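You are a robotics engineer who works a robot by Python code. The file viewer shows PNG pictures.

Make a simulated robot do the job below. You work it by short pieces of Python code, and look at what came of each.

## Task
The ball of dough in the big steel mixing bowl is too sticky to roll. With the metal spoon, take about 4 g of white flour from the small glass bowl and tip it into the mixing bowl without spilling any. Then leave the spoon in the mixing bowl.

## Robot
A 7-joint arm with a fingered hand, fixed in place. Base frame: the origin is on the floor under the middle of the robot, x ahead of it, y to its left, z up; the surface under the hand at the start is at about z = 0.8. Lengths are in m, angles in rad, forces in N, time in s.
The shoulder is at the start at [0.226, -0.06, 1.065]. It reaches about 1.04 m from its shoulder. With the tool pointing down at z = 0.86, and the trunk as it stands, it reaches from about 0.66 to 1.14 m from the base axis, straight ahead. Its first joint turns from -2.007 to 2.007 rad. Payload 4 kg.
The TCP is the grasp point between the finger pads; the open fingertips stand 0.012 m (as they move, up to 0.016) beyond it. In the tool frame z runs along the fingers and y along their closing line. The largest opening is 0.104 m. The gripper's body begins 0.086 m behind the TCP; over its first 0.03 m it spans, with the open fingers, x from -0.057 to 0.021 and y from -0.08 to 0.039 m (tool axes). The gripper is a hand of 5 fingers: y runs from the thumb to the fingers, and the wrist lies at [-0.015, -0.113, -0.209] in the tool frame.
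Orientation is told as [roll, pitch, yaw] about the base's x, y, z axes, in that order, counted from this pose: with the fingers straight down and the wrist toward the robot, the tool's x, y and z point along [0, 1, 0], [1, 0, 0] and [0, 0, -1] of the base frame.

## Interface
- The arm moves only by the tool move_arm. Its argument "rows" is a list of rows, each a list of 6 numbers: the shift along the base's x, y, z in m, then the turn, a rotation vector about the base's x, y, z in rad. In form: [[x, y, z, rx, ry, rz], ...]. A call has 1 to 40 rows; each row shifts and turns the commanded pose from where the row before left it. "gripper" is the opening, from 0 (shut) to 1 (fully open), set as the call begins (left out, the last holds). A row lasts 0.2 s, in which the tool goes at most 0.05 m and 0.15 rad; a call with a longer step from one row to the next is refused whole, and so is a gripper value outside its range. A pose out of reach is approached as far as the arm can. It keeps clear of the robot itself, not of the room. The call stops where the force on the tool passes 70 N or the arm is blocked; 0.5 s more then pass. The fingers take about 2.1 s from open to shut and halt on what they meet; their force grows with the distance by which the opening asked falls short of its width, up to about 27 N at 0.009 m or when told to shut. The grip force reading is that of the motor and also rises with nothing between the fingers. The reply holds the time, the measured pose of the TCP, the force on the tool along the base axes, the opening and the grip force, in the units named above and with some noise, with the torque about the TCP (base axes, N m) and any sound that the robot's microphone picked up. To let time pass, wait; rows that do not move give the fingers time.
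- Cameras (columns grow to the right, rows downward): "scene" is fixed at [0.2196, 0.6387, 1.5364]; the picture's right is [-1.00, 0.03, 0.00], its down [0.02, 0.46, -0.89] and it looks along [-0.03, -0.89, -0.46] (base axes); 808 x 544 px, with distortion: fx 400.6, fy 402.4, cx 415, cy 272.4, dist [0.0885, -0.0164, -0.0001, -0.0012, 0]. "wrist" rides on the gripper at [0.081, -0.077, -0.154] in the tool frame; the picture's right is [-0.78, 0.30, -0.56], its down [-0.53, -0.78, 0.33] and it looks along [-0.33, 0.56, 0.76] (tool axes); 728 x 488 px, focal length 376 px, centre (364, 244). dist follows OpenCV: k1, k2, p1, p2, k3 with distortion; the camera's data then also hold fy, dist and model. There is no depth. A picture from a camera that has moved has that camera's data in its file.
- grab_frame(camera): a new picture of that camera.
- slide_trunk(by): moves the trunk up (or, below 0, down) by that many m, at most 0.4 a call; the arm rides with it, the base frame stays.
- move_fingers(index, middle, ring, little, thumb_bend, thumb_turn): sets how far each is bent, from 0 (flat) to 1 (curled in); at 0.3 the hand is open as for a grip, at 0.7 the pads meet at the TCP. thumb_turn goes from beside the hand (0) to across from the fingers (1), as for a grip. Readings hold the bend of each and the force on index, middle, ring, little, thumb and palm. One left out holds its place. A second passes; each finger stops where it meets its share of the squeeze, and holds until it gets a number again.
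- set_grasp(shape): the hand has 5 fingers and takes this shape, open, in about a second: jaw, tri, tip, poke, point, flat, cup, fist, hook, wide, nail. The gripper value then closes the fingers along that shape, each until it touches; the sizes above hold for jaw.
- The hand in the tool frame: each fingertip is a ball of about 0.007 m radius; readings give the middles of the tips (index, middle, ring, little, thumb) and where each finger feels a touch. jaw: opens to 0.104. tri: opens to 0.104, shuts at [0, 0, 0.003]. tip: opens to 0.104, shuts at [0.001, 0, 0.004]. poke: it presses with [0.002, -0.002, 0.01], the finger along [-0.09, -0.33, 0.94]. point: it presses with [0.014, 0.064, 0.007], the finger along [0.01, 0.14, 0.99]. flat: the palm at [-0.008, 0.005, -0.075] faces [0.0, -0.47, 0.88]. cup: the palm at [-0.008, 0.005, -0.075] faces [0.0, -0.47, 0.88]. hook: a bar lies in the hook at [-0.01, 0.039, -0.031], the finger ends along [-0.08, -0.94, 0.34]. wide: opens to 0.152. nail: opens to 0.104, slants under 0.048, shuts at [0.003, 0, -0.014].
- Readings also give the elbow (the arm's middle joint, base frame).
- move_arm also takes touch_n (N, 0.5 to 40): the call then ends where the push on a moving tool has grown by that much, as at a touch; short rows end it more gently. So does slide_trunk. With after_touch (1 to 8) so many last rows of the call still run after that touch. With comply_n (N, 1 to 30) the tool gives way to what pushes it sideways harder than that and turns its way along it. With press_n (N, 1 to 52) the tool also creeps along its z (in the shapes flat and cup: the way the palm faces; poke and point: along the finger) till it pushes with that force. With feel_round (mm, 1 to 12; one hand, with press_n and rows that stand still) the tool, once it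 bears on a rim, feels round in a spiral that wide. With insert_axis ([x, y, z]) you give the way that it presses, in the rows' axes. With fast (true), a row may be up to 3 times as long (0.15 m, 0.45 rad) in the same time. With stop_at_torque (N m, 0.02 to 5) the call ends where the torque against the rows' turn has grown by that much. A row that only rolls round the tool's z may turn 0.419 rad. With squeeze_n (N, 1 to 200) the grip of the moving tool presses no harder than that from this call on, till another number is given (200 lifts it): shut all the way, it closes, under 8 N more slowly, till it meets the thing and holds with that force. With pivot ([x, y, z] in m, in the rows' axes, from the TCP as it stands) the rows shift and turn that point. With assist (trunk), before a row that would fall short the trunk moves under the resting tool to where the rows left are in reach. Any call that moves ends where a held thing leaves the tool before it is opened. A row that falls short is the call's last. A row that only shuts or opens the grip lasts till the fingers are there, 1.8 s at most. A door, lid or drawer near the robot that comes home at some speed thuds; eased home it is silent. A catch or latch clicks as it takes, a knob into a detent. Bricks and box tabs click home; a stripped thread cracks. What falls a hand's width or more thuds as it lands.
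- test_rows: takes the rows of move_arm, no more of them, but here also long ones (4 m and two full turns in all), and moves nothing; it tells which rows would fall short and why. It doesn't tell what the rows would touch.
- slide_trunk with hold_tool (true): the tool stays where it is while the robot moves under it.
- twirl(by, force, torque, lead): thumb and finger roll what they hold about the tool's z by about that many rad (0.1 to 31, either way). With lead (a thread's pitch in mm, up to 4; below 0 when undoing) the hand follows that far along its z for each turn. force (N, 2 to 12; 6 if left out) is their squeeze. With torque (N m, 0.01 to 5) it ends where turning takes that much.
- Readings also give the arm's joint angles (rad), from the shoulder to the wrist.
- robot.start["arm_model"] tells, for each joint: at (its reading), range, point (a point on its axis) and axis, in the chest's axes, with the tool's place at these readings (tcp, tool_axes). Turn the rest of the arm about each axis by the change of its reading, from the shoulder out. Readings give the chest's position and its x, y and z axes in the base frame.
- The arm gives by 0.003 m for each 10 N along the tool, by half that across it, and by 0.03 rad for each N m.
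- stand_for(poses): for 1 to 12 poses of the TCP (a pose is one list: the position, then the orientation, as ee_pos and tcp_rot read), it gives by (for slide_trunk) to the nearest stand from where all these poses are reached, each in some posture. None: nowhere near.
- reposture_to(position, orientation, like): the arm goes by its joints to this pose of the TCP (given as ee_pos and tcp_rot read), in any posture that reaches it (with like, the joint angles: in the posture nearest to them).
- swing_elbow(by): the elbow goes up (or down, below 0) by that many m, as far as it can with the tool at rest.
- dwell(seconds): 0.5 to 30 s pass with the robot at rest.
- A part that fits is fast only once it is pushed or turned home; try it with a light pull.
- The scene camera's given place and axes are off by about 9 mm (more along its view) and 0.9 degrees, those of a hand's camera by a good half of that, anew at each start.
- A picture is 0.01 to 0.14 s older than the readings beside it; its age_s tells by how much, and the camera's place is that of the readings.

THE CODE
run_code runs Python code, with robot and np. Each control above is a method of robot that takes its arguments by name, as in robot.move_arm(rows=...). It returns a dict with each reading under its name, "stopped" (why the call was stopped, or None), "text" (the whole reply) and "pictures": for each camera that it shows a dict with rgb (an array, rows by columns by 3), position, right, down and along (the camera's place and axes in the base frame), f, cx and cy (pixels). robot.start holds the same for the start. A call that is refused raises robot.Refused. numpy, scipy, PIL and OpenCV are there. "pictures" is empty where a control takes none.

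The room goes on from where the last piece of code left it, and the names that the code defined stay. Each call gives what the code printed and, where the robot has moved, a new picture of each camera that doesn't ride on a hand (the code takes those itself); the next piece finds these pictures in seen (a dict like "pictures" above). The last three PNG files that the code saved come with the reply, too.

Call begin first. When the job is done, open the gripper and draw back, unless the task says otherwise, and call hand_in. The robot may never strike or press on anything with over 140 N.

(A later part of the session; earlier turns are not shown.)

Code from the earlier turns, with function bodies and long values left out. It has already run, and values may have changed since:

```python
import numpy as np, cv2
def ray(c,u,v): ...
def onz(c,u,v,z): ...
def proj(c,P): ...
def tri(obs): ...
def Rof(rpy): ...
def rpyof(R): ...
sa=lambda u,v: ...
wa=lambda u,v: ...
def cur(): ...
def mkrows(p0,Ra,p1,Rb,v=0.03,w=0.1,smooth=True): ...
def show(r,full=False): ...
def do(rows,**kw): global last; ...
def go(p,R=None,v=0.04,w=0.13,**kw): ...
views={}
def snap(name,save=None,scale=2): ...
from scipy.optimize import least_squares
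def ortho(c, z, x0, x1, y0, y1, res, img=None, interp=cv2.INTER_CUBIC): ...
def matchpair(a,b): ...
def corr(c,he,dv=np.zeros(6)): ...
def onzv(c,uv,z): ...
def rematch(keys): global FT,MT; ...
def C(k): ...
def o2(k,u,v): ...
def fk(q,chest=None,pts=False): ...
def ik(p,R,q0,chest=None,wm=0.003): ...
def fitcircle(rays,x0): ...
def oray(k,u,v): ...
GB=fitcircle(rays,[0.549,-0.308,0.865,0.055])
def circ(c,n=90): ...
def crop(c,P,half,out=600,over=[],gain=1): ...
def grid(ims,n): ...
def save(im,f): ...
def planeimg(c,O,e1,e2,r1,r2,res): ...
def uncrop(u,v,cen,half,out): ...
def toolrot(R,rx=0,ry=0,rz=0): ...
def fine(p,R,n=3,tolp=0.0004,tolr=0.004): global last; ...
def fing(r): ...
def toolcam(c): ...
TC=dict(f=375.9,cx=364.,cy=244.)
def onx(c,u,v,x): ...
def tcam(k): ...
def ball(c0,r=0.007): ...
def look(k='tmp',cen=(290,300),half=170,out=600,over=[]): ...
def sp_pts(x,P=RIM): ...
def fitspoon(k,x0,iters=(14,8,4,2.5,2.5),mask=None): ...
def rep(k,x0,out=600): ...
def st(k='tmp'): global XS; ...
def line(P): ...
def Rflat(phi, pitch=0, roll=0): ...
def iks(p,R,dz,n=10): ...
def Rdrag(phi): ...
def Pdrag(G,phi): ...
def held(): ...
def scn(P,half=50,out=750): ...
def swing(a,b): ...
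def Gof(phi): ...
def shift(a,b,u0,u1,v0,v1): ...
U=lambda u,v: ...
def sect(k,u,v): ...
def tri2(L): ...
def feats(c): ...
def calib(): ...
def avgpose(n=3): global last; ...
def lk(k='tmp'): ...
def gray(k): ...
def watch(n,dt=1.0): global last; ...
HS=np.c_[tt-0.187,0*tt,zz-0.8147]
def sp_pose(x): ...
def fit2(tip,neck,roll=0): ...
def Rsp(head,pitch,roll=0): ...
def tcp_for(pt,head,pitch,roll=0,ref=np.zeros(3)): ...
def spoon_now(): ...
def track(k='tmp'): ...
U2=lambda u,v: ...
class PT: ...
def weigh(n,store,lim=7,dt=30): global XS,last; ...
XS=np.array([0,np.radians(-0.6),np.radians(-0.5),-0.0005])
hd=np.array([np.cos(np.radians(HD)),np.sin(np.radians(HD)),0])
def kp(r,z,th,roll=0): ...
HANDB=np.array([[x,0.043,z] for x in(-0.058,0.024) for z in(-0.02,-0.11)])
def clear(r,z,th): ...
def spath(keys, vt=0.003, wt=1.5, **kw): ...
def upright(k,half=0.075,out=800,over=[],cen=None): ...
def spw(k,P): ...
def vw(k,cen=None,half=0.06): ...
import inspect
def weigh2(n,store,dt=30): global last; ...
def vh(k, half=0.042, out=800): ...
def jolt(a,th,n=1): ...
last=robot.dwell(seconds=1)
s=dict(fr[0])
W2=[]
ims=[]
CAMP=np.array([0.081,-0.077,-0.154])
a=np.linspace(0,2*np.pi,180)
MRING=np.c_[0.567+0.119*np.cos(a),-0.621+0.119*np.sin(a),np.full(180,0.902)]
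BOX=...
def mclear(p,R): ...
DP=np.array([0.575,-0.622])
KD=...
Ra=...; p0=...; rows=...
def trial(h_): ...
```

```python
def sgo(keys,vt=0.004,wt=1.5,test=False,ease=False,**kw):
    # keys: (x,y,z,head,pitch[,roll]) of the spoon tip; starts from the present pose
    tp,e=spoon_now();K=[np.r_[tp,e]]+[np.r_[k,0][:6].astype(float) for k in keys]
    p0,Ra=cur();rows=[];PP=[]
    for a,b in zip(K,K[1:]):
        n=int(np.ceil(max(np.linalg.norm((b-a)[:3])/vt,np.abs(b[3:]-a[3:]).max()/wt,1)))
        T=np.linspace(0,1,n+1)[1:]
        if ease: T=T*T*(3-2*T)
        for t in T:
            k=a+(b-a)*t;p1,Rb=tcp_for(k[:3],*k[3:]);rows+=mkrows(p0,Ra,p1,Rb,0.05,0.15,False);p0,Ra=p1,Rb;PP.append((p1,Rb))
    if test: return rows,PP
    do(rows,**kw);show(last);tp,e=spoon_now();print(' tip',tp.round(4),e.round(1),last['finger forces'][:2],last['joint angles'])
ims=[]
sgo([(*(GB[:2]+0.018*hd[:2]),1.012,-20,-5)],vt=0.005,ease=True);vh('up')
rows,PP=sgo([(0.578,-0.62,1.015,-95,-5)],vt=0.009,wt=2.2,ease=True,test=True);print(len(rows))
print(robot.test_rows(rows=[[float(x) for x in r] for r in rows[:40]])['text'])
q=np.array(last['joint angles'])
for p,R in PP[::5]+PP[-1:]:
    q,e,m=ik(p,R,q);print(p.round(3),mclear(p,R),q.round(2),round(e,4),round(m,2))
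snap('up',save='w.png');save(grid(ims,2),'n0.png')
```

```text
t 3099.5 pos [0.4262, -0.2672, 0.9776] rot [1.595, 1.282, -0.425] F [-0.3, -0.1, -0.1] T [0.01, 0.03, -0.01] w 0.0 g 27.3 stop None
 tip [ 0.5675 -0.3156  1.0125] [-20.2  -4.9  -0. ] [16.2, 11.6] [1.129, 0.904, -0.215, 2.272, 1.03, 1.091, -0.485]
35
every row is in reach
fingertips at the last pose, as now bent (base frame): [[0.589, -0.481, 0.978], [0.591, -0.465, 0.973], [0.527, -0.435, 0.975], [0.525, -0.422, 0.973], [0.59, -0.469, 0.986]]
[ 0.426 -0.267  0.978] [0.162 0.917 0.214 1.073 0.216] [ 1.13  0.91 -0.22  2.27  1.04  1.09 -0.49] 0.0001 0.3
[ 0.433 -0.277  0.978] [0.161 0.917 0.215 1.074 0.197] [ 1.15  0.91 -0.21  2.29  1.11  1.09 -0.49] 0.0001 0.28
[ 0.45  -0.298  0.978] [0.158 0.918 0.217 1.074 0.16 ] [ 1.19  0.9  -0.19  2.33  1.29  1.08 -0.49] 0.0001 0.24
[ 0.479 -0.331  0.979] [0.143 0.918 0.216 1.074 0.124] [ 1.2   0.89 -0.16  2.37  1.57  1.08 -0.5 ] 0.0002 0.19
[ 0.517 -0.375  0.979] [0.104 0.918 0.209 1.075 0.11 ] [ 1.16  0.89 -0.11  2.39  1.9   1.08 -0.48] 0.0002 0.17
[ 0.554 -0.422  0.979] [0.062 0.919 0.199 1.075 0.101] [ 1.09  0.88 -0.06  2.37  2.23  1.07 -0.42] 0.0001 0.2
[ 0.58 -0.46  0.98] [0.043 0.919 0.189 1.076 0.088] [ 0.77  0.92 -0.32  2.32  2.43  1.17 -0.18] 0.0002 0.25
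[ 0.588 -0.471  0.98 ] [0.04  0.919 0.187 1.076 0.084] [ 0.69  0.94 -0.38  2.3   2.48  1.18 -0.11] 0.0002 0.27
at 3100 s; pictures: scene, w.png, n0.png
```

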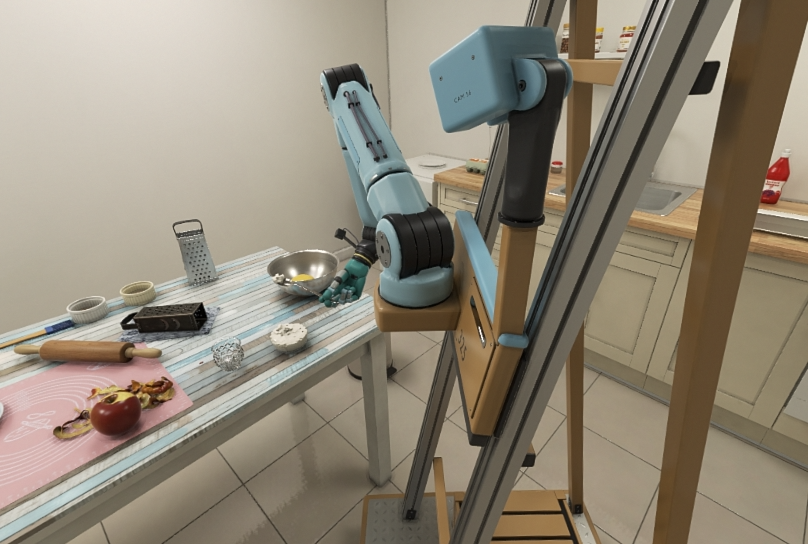

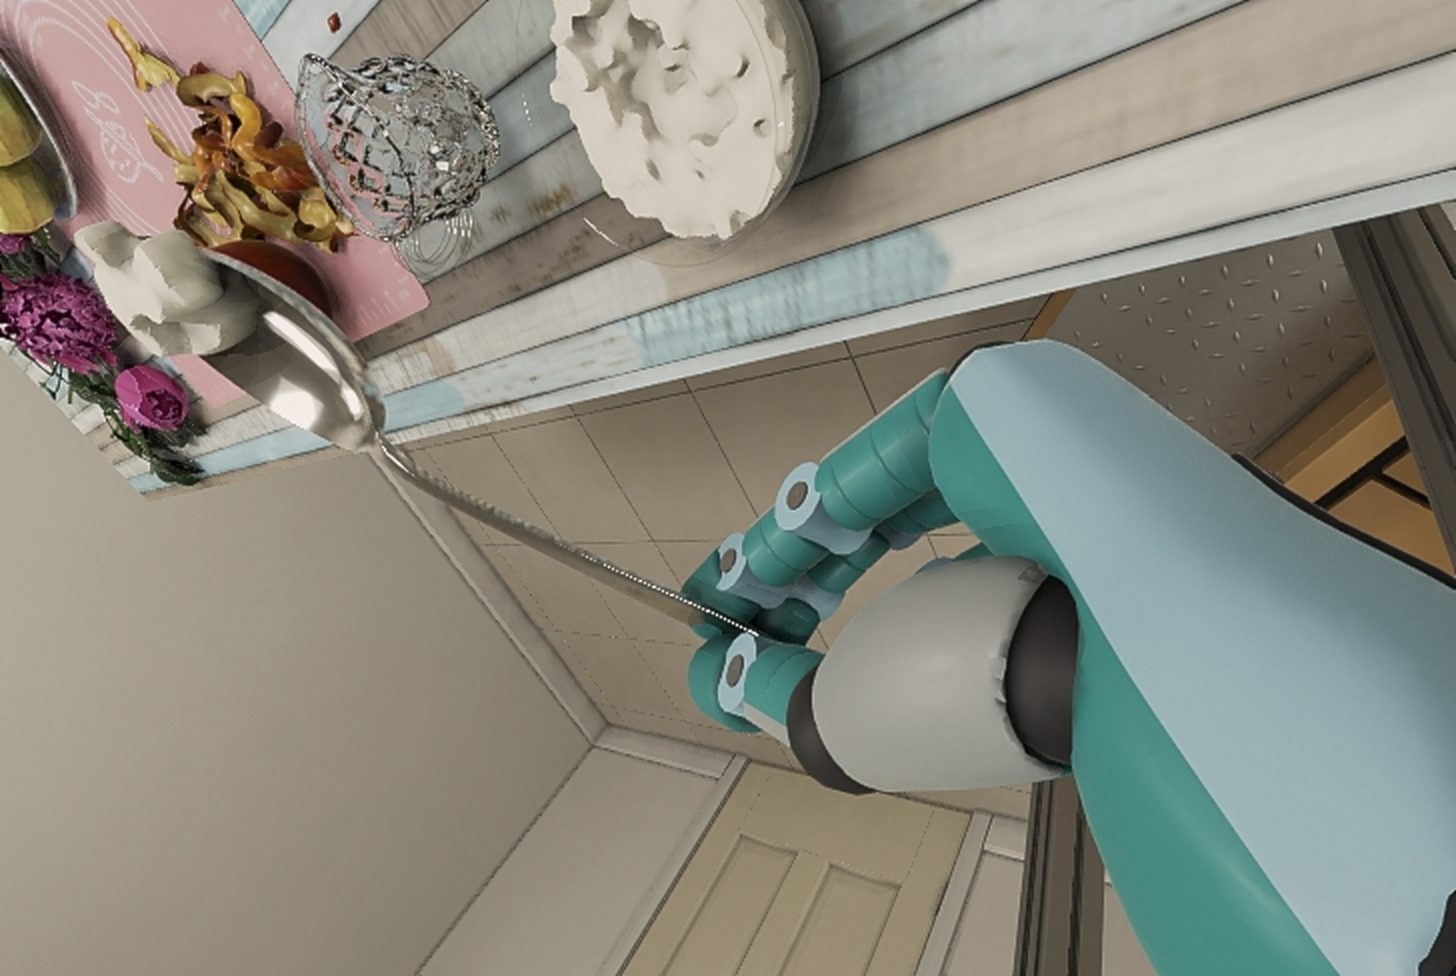

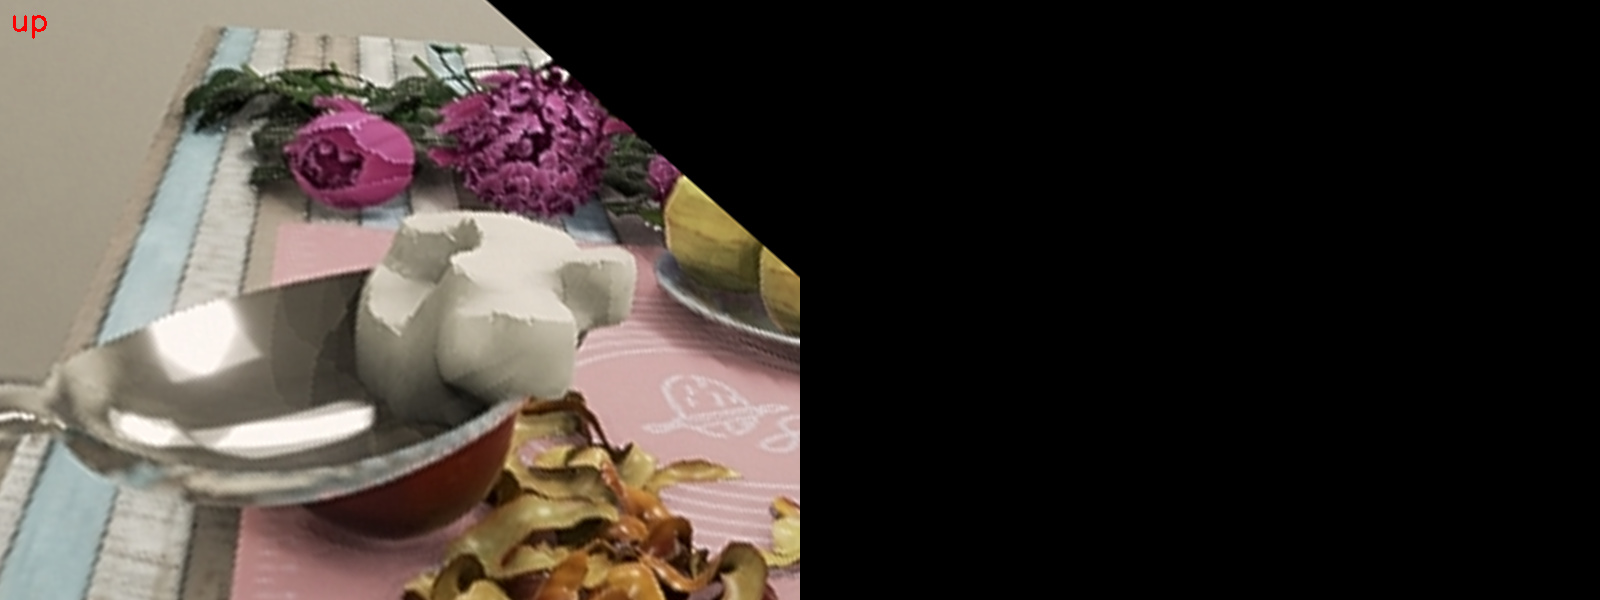

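```python
ims=[]
sgo([(0.578,-0.62,1.015,-95,-5)],vt=0.009,wt=2.2,ease=True);vh('over')
ims.append(scn([0.567,-0.58,0.92],60,800)[100:700])
snap('over',save='w.png');save(grid(ims,2),'n0.png')
```

```text
t 3106.9 pos [0.588, -0.472, 0.9786] rot [1.571, 1.282, -1.748] F [-0.2, -0.9, -0.3] T [0.03, 0.0, 0.0] w 0.0 g 26.9 stop None
 tip [ 0.5793 -0.6211  1.0133] [-94.6  -4.8  -0.4] [16.3, 11.5] [1.054, 0.871, 0.012, 2.302, 2.505, 0.976, -0.389]
at 3107 s; pictures: scene, w.png, n0.png
```

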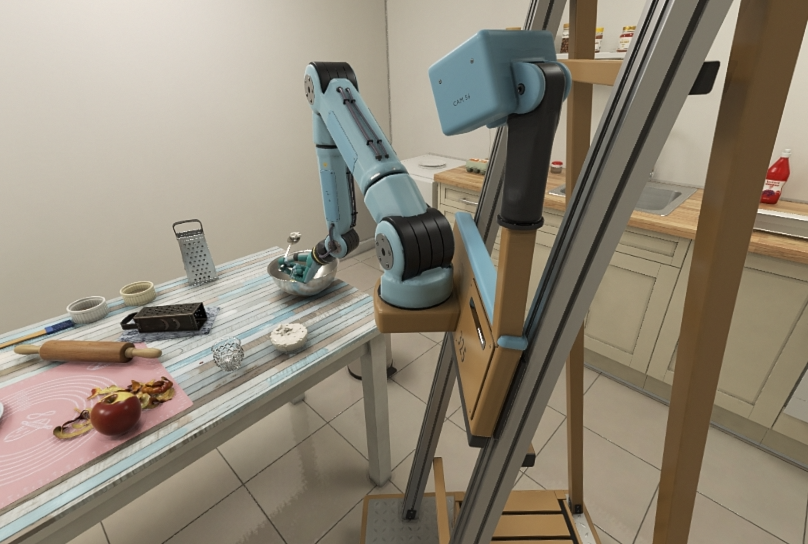

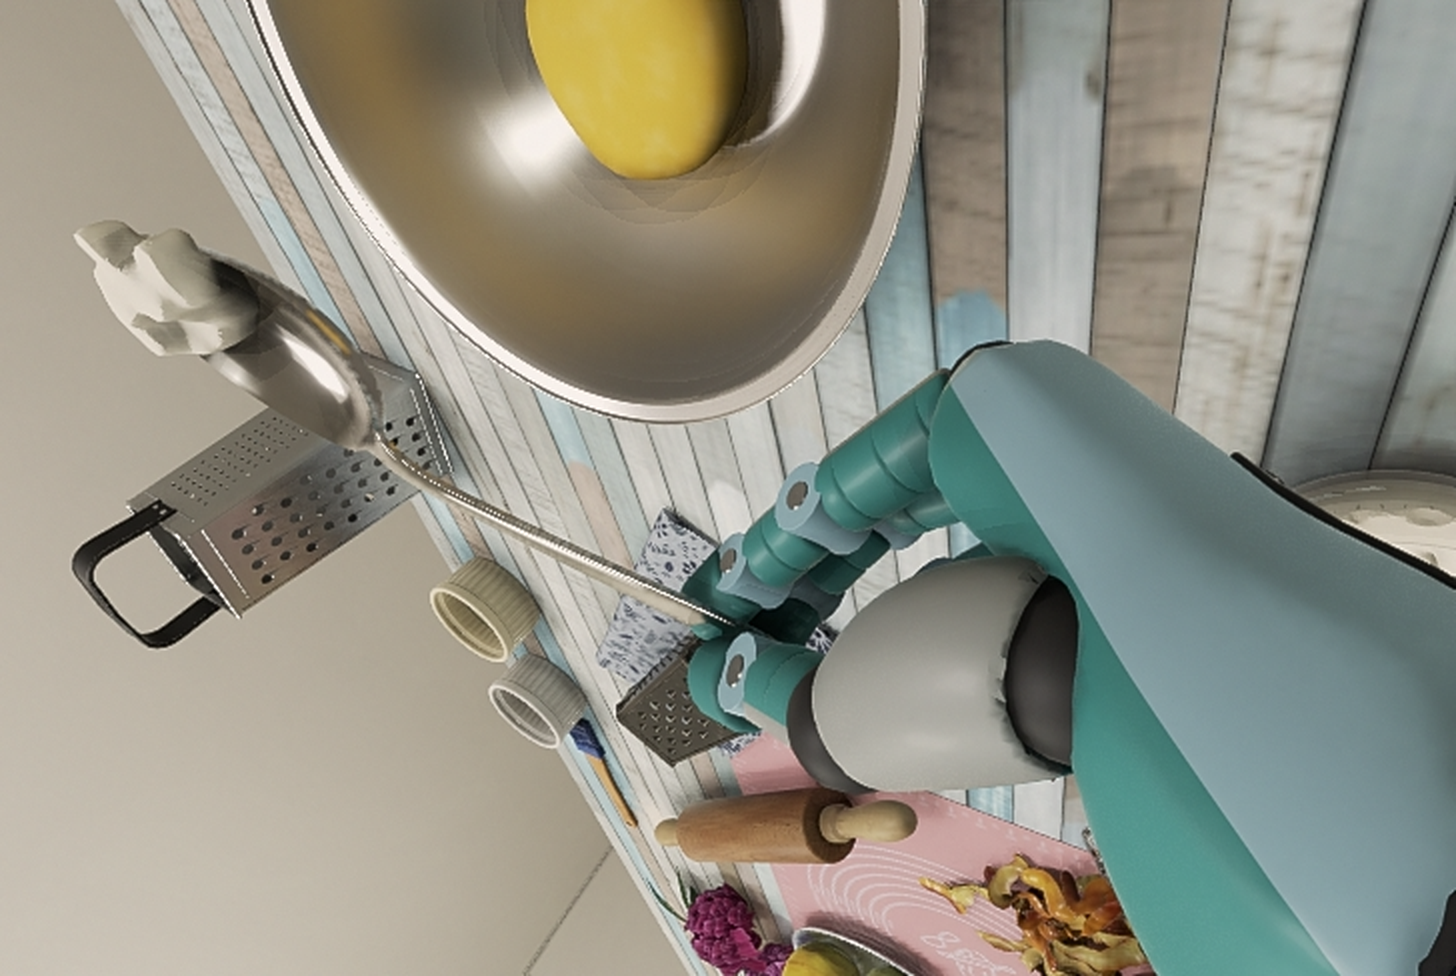

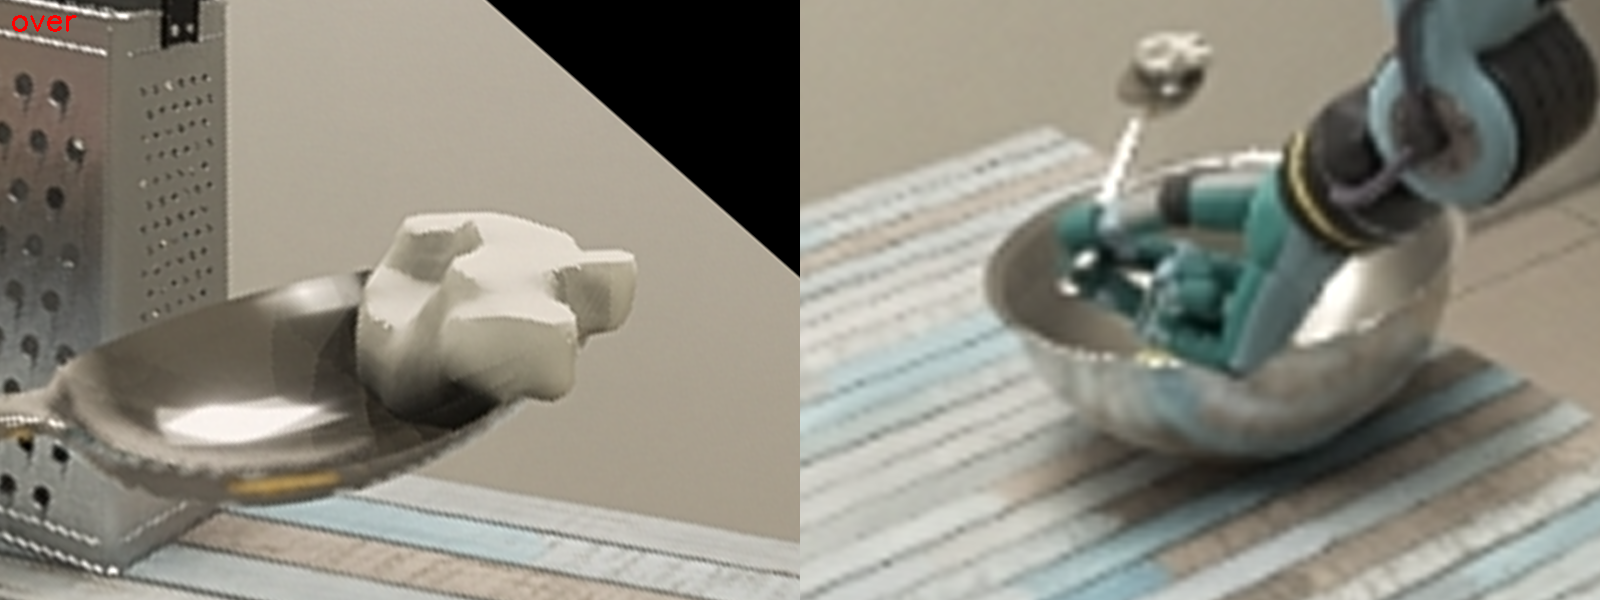

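```python
ims=[]
sgo([(0.578,-0.62,0.955,-95,18)],vt=0.004,wt=1.5,touch_n=3);snap('m1')
sgo([(0.578,-0.62,0.905,-95,40)],vt=0.004,wt=1.5,touch_n=3);snap('m2',save='w.png')
def dough_contour(k):
    im=views[k]['rgb'];h=cv2.cvtColor(im,cv2.COLOR_RGB2HSV)
    m=((h[...,0]>=18)&(h[...,0]<=32)&(h[...,1]>150)&(h[...,2]>70)).astype(np.uint8)
    m=cv2.morphologyEx(m,cv2.MORPH_OPEN,np.ones((5,5),np.uint8))
    cs,_=cv2.findContours(m,cv2.RETR_EXTERNAL,cv2.CHAIN_APPROX_NONE);c=max(cs,key=cv2.contourArea)[:,0]
    return c[(c[:,0]>2)&(c[:,1]>2)&(c[:,0]<725)&(c[:,1]<485)]
for k in ['over','m1','m2']:
    im=views[k]['rgb'].copy()
    for u in dough_contour(k): im[u[1],u[0]]=(255,0,0)
    for u in proj(C(k),MRING):
        if 0<=u[0]<727 and 0<=u[1]<487: cv2.circle(im,(int(u[0]),int(u[1])),1,(0,0,255),-1)
    ims.append(im)
save(grid(ims,2),'n0.png')
```

```text
t 3110.6 pos [0.5868, -0.4685, 0.9811] rot [-1.26, 1.465, 1.69] F [0.1, 0.6, -1.5] T [0.05, -0.01, -0.01] w 0.0 g 26.4 stop None
 tip [ 0.5751 -0.6194  0.9564] [-95.7  17.6  -0.1] [16.3, 11.3] [1.246, 0.838, 0.166, 2.231, 2.107, 0.75, 0.136]
t 3114.2 pos [0.5862, -0.4904, 0.9846] rot [-1.439, 1.076, 1.527] F [-0.4, 0.3, -0.2] T [0.04, -0.01, 0.0] w 0.0 g 27.1 stop None
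 tip [ 0.5782 -0.6206  0.9041] [-95.  40.  -0.] [16.2, 11.3] [1.358, 0.878, 0.216, 2.051, 1.525, 0.775, 0.895]
at 3114 s; pictures: scene, w.png, n0.png
```

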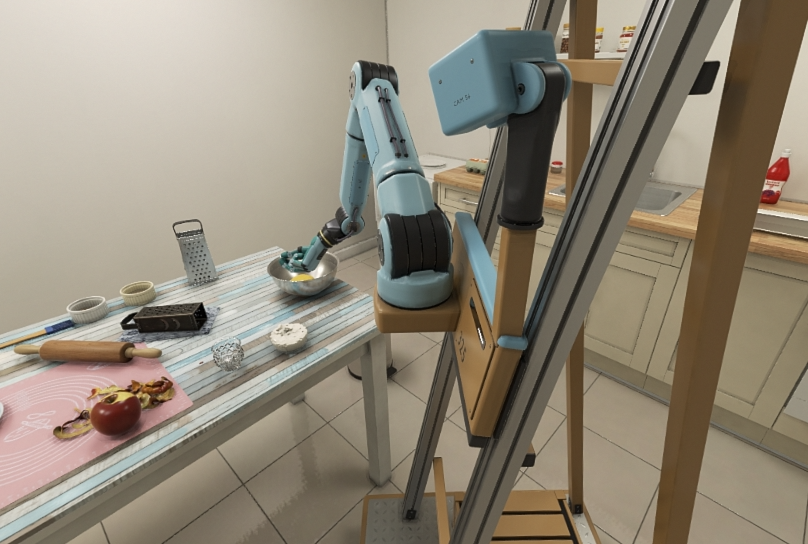

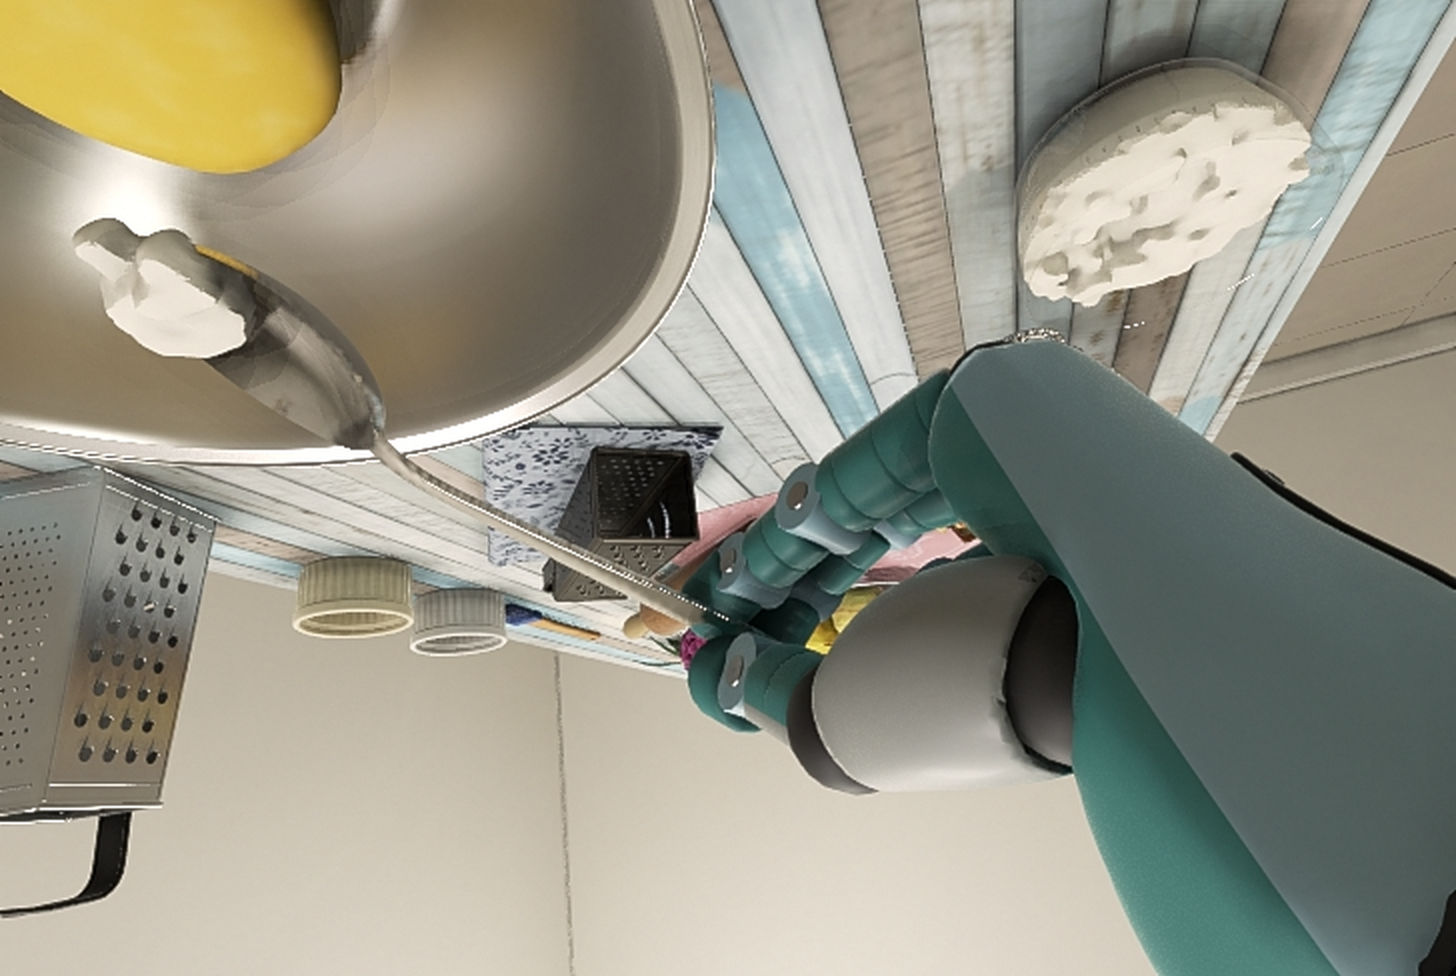

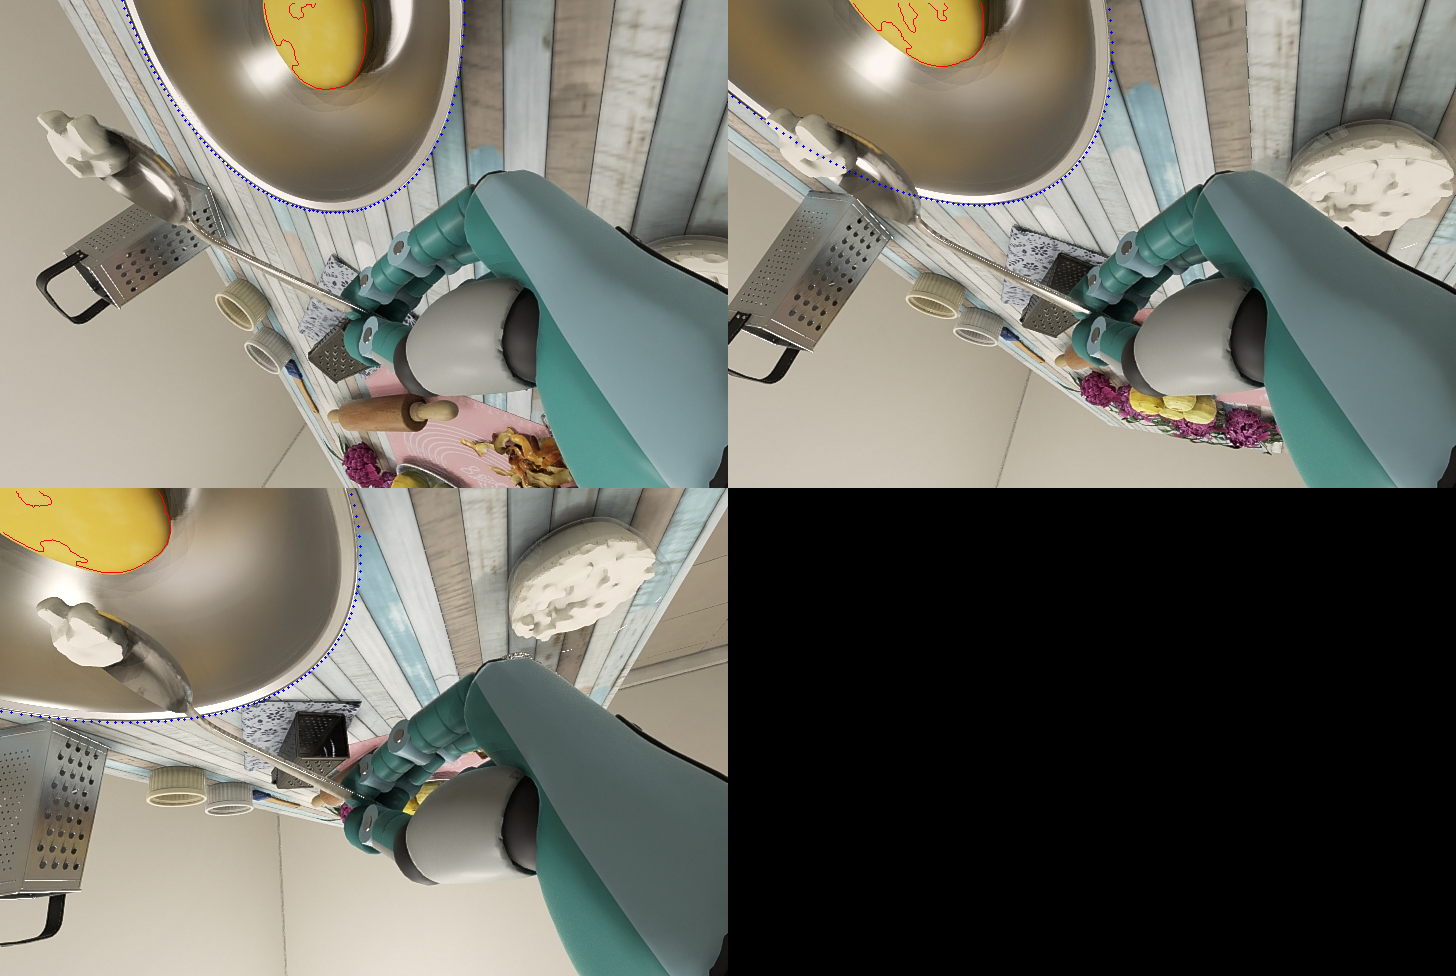

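```python
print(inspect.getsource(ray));print(list(views.keys())[:40])
def dough_hull(im,smin=125):
    h=cv2.cvtColor(im,cv2.COLOR_RGB2HSV)
    m=((h[...,0]>=18)&(h[...,0]<=32)&(h[...,1]>smin)&(h[...,2]>70)).astype(np.uint8)
    m=cv2.morphologyEx(m,cv2.MORPH_OPEN,np.ones((5,5),np.uint8))
    cs,_=cv2.findContours(m,cv2.RETR_EXTERNAL,cv2.CHAIN_APPROX_NONE);c=max(cs,key=cv2.contourArea)
    M=np.zeros_like(m);cv2.fillConvexPoly(M,cv2.convexHull(c),1);c=cv2.findContours(M,cv2.RETR_EXTERNAL,cv2.CHAIN_APPROX_NONE)[0][0][:,0]
    return c[(c[:,0]>4)&(c[:,1]>4)&(c[:,0]<723)&(c[:,1]<483)][::6]
obs=[];ims=[]
for k in ['over','m1','m2']:
    c=C(k);U=dough_hull(views[k]['rgb'],145);D=np.array([ray(c,u) for u in U]);obs.append((c['position'],D/np.linalg.norm(D,axis=1)[:,None],U))
def rs(x):
    out=[];S=np.array([x[3],x[3],x[4]]);cen=np.r_[x[:3]]
    for o,D,U in obs:
        oo=(o-cen)/S;d=D/S;d/=np.linalg.norm(d,axis=1)[:,None];out.append((np.linalg.norm(np.cross(oo,d),axis=1)-1)*0.04)
    return np.r_[np.concatenate(out),(x[2]-x[4]-0.803)*0.5]
s=least_squares(rs,[0.58,-0.625,0.83,0.045,0.027],loss='soft_l1',f_scale=0.001);print(s.x.round(4),'top',s.x[2]+s.x[4],np.std(s.fun));DG=s.x
ims=[upright('m2',0.12,1000,[MRING],[0.57,-0.62,0.87])]
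save(ims[0],'n0.png')
```

```text
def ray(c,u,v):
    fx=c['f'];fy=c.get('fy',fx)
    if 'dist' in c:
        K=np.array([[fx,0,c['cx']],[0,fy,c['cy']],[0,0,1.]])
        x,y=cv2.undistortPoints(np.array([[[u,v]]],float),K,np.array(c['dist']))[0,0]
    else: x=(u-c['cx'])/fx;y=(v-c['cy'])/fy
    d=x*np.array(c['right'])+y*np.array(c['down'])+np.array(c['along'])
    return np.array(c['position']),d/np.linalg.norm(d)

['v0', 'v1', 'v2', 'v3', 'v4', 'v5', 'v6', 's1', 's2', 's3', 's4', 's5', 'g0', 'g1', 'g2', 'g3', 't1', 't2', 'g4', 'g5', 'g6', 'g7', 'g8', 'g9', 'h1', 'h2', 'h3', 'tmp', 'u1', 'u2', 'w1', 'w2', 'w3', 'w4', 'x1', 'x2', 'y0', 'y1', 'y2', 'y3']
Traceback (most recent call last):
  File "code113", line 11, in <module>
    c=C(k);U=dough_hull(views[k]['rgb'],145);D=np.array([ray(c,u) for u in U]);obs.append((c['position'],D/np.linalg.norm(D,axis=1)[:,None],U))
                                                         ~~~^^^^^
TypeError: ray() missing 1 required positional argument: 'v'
at 3114 s; pictures: none, as the robot has not moved
```

```python
obs=[];ims=[]
for k in ['over','m1','m2']:
    c=C(k);U=dough_hull(views[k]['rgb'],145);D=np.array([ray(c,*u)[1] for u in U]);obs.append((c['position'],D,U))
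def rs(x):
    out=[];S=np.array([x[3],x[3],x[4]]);cen=np.r_[x[:3]]
    for o,D,U in obs:
        oo=(o-cen)/S;d=D/S;d/=np.linalg.norm(d,axis=1)[:,None];out.append((np.linalg.norm(np.cross(oo,d),axis=1)-1)*0.04)
    return np.r_[np.concatenate(out),(x[2]-x[4]-0.803)*0.5]
s=least_squares(rs,[0.58,-0.625,0.83,0.045,0.027],loss='soft_l1',f_scale=0.001);print(s.x.round(4),'top',s.x[2]+s.x[4],np.std(s.fun));DG=s.x
save(upright('m2',0.12,1000,[MRING],[0.57,-0.62,0.87]),'n0.png')
```

```text
[ 0.5865 -0.6273  0.8294  0.0433  0.0101] top 0.8394810155400807 0.0011947090660937014
at 3114 s; pictures: n0.png
```

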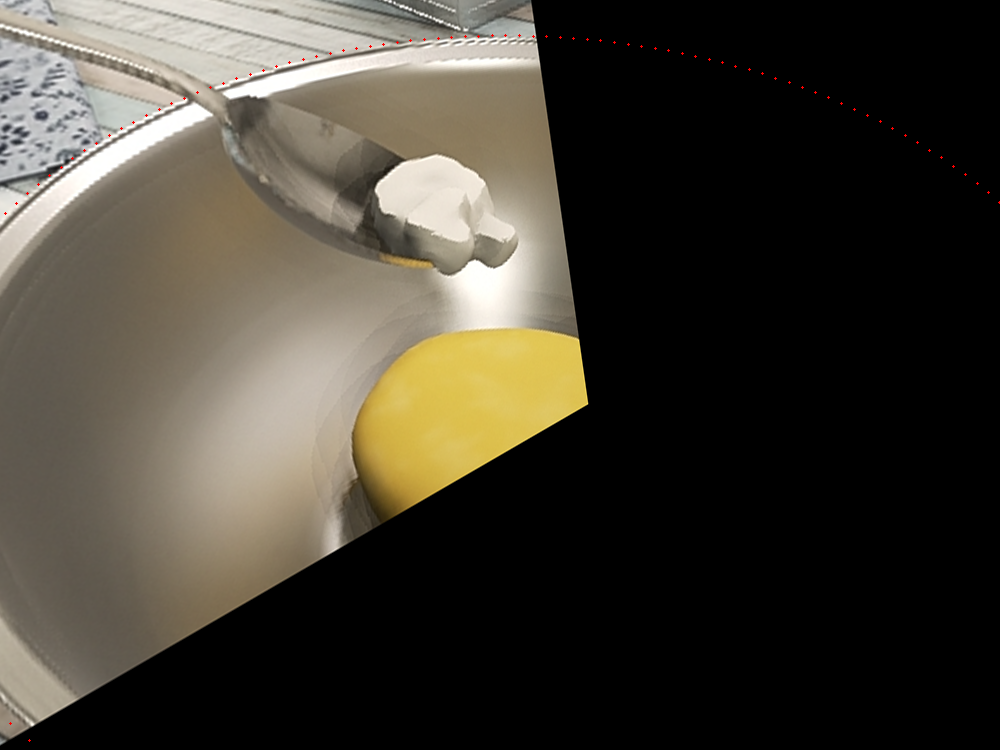

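```python
ims=[]
def vm(k):
    snap(k);ims.append(upright(k,0.07,800,[],[0.583,-0.615,0.865]))
sgo([(0.584,-0.618,0.872,-95,54)],vt=0.003,wt=1.5,touch_n=3);vm('d54')
sgo([(0.584,-0.618,0.867,-95,72)],vt=0.003,wt=1.5,touch_n=3);last=robot.dwell(seconds=1);vm('d72')
sgo([(0.584,-0.618,0.867,-95,85)],vt=0.003,wt=1.2,touch_n=3);last=robot.dwell(seconds=1.5);vm('d85')
ims.append(scn([0.567,-0.6,0.9],50,800)[100:700])
save(grid(ims,2),'n0.png')
```

```text
t 3117.0 pos [0.589, -0.5097, 0.9832] rot [-1.461, 0.83, 1.509] F [-1.2, 0.0, -0.4] T [0.05, -0.04, 0.02] w 0.0 g 26.8 stop None
 tip [ 0.5834 -0.6165  0.8733] [-94.7  54.1   0.4] [16.1, 11.6] [1.353, 0.941, 0.176, 1.899, 1.312, 0.946, 1.278]
t 3119.9 pos [0.5877, -0.5504, 1.0042] rot [-1.465, 0.513, 1.505] F [0.7, 0.2, 0.0] T [0.03, 0.04, 0.0] w 0.0 g 26.5 stop None
 tip [ 0.5849 -0.6177  0.8664] [-95.2  72.2  -0.1] [15.8, 11.8] [1.361, 1.011, 0.138, 1.672, 1.161, 1.222, 1.709]
t 3124.0 pos [0.5826, -0.5838, 1.016] rot [-1.477, 0.291, 1.505] F [0.6, -0.3, -1.0] T [0.01, 0.02, 0.0] w 0.0 g 26.9 stop None
 tip [ 0.5837 -0.6193  0.8668] [-91.1  85.    3.8] [15.6, 12.1] [1.384, 1.093, 0.136, 1.489, 1.124, 1.417, 1.965]
at 3126 s; pictures: scene, n0.png
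```

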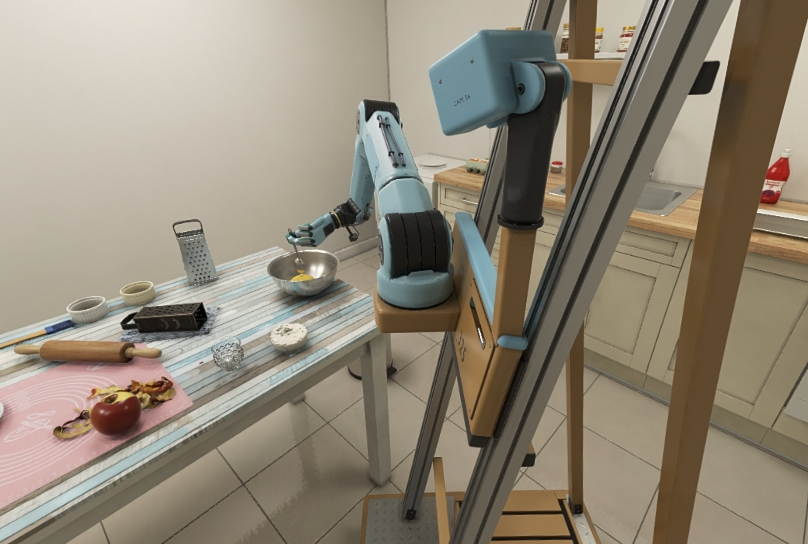

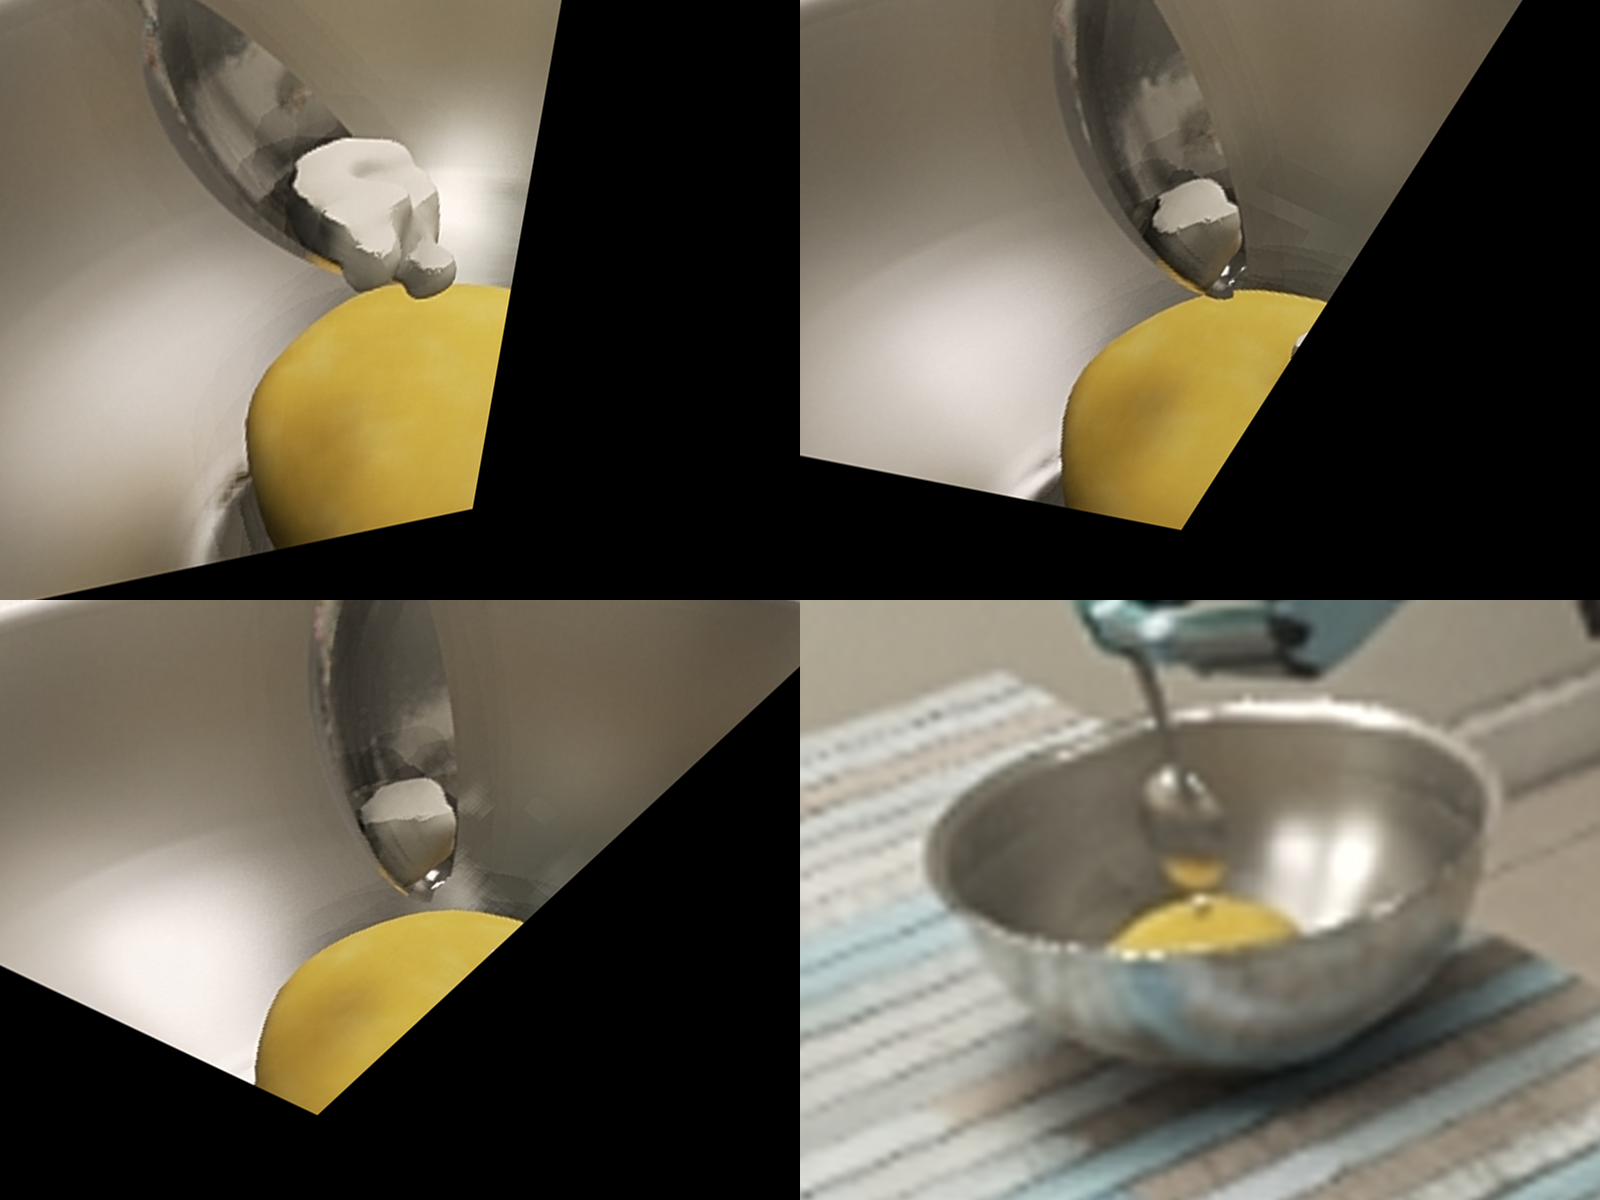

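```python
def sgo2(keys,vt=0.004,wt=1.5,test=False,**kw):
    global KNOW
    K=[np.array(KNOW,float)]+[np.r_[k,0][:6].astype(float) for k in keys]
    p0,Ra=cur();rows=[]
    for a,b in zip(K,K[1:]):
        n=int(np.ceil(max(np.linalg.norm((b-a)[:3])/vt,np.abs(b[3:]-a[3:]).max()/wt,1)))
        for t in np.linspace(0,1,n+1)[1:]:
            k=a+(b-a)*t;p1,Rb=tcp_for(k[:3],*k[3:]);rows+=mkrows(p0,Ra,p1,Rb,0.05,0.15,False);p0,Ra=p1,Rb
    if test: print(len(rows),robot.test_rows(rows=[[float(x) for x in r] for r in rows[:40]])['text'].split('\n')[0]);return
    do(rows,**kw);KNOW=K[-1];show(last);tp,e=spoon_now();print(' tip',tp.round(4),e.round(1),last['finger forces'][:2],last['joint angles'])
KNOW=[0.584,-0.618,0.867,-95,85,0]
ims=[]
sgo2([(0.584,-0.614,0.867,-95,115)],test=True)
sgo2([(0.584,-0.616,0.867,-95,96)],wt=1.2,touch_n=3);last=robot.dwell(seconds=1.5);vm('d96')
sgo2([(0.584,-0.614,0.867,-95,106)],wt=1.2,touch_n=3);last=robot.dwell(seconds=1.5);vm('d106')
save(grid(ims,2),'n0.png')
```

```text
20 every row is in reach
t 3128.2 pos [0.5817, -0.6086, 1.0209] rot [-1.467, 0.098, 1.508] F [-0.3, -0.2, 0.6] T [0.01, 0.01, 0.01] w 0.0 g 27.3 stop None
 tip [ 0.5833 -0.6148  0.8677] [  89.5   84.  -175.7] [15.5, 12.1] [1.398, 1.18, 0.143, 1.319, 1.127, 1.566, 2.196]
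t 3132.4 pos [0.5776, -0.6335, 1.0188] rot [-1.478, -0.078, 1.503] F [-0.8, -0.8, -0.4] T [0.01, -0.01, -0.01] w 0.0 g 26.6 stop None
 tip [ 0.5826 -0.613   0.8669] [  85.1   73.9 -179.9] [15.4, 12.4] [1.417, 1.283, 0.166, 1.152, 1.161, 1.682, 2.398]
at 3134 s; pictures: scene, n0.png
```

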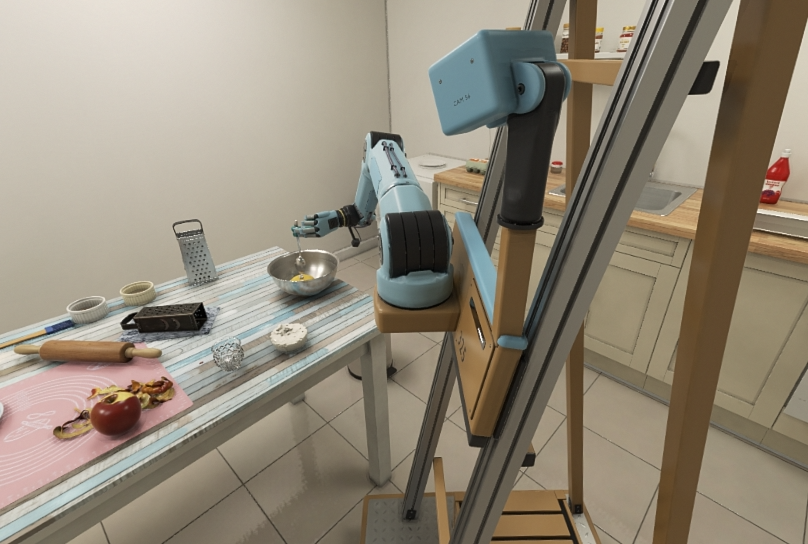

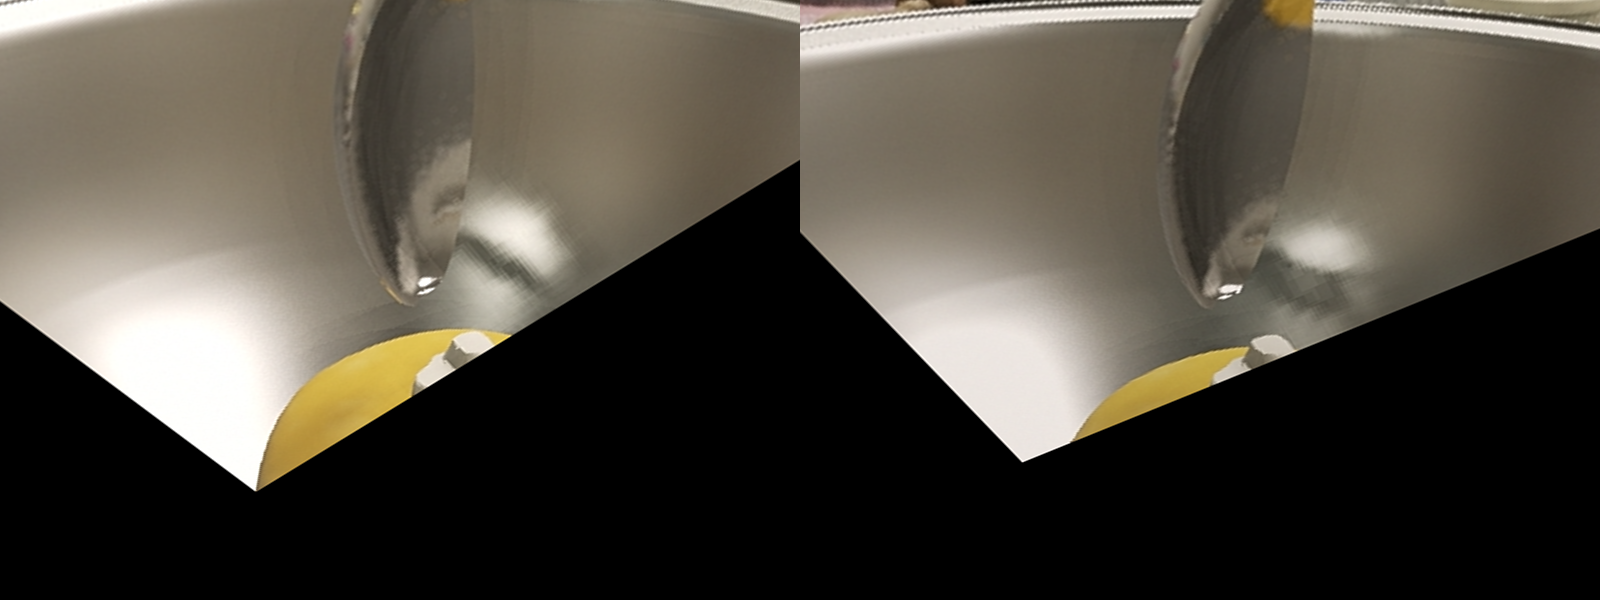

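```python
sgo2([(0.584,-0.616,0.89,-95,70),(0.580,-0.62,0.96,-95,35),(0.578,-0.63,1.02,-95,10)],vt=0.008,wt=3.5)
for ro in (-35,35):
    p,R=tcp_for([0.56,-0.68,1.0],-95,10,ro);c=dict(TC);c=dict(position=R@TC['position']+p,right=R@TC['right'],down=R@TC['down'],along=R@TC['along'],f=TC['f'],cx=TC['cx'],cy=TC['cy'])
    print(ro,p.round(3),R[:,2].round(2),c['position'].round(3),proj(c,np.array([[0.5865,-0.64,0.83]])).round(0),mclear(p,R))
```

```text
t 3140.4 pos [0.5883, -0.4765, 1.025] rot [0.989, 1.534, -2.334] F [0.2, -0.5, -1.1] T [0.06, 0.0, -0.01] w 0.0 g 26.9 stop None
 tip [ 0.5782 -0.6294  1.0204] [-95.   10.   -0.1] [16.3, 11.5] [1.218, 0.737, 0.15, 2.264, 2.178, 0.737, 0.04]
-35 [ 0.558 -0.527  1.01 ] [ 0.81 -0.07 -0.58] [ 0.476 -0.598  1.16 ] [[234. 155.]] [0.08  0.982 0.265 1.166 0.108]
35 [ 0.583 -0.529  1.007] [ 0.8  -0.26  0.54] [ 0.403 -0.561  0.983] [[ 358. -111.]] [0.005 0.897 0.102 0.982 0.108]
at 3140 s; pictures: scene
```

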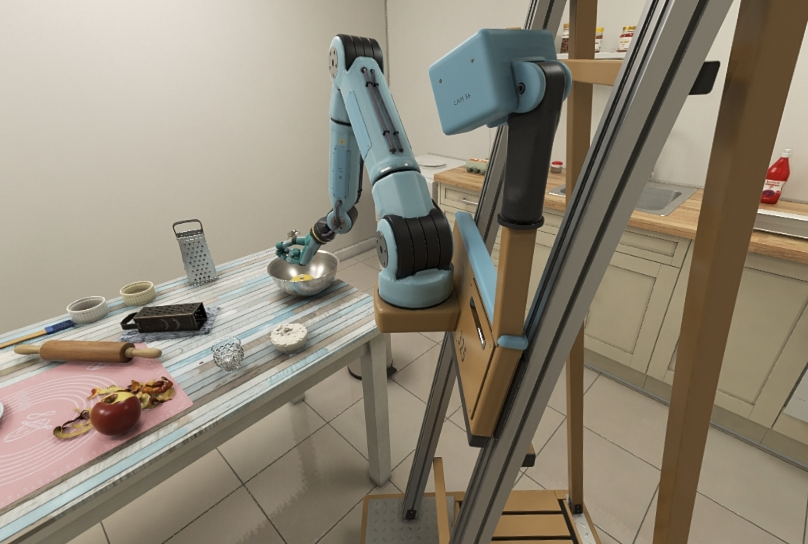

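```python
k1=(0.60,-0.76,0.975,-95,10,-35)
p,R=tcp_for(k1[:3],*k1[3:]);c=dict(position=R@TC['position']+p,right=R@TC['right'],down=R@TC['down'],along=R@TC['along'],f=TC['f'],cx=TC['cx'],cy=TC['cy'])
print(p.round(3),c['position'].round(3),proj(c,np.array([[0.5865,-0.66,0.82]])).round(0),mclear(p,R))
sgo2([(0.59,-0.70,1.01,-95,10,-25),k1],vt=0.008,wt=3,test=True)
sgo2([(0.59,-0.70,1.01,-95,10,-25),k1],vt=0.008,wt=3,touch_n=None) if False else sgo2([(0.59,-0.70,1.01,-95,10,-25),k1],vt=0.008,wt=3)
snap('b1',save='w.png')
save(upright('b1',0.08,1400,[],[0.58,-0.64,0.83]),'n0.png')
```

```text
[ 0.598 -0.607  0.985] [ 0.516 -0.678  1.135] [[317. 161.]] [0.072 0.957 0.243 1.141 0.076]
18 every row is in reach
t 3144.6 pos [0.5992, -0.6092, 0.9855] rot [0.079, 0.949, -3.126] F [0.1, -0.5, 0.4] T [0.04, -0.02, 0.01] w 0.0 g 27.4 stop None
 tip [ 0.601  -0.7622  0.9749] [-95.1  10.1 -35.1] [16.1, 11.8] [0.874, 0.845, -0.251, 1.674, 0.826, 0.578, 1.47]
at 3145 s; pictures: scene, w.png, n0.png
```

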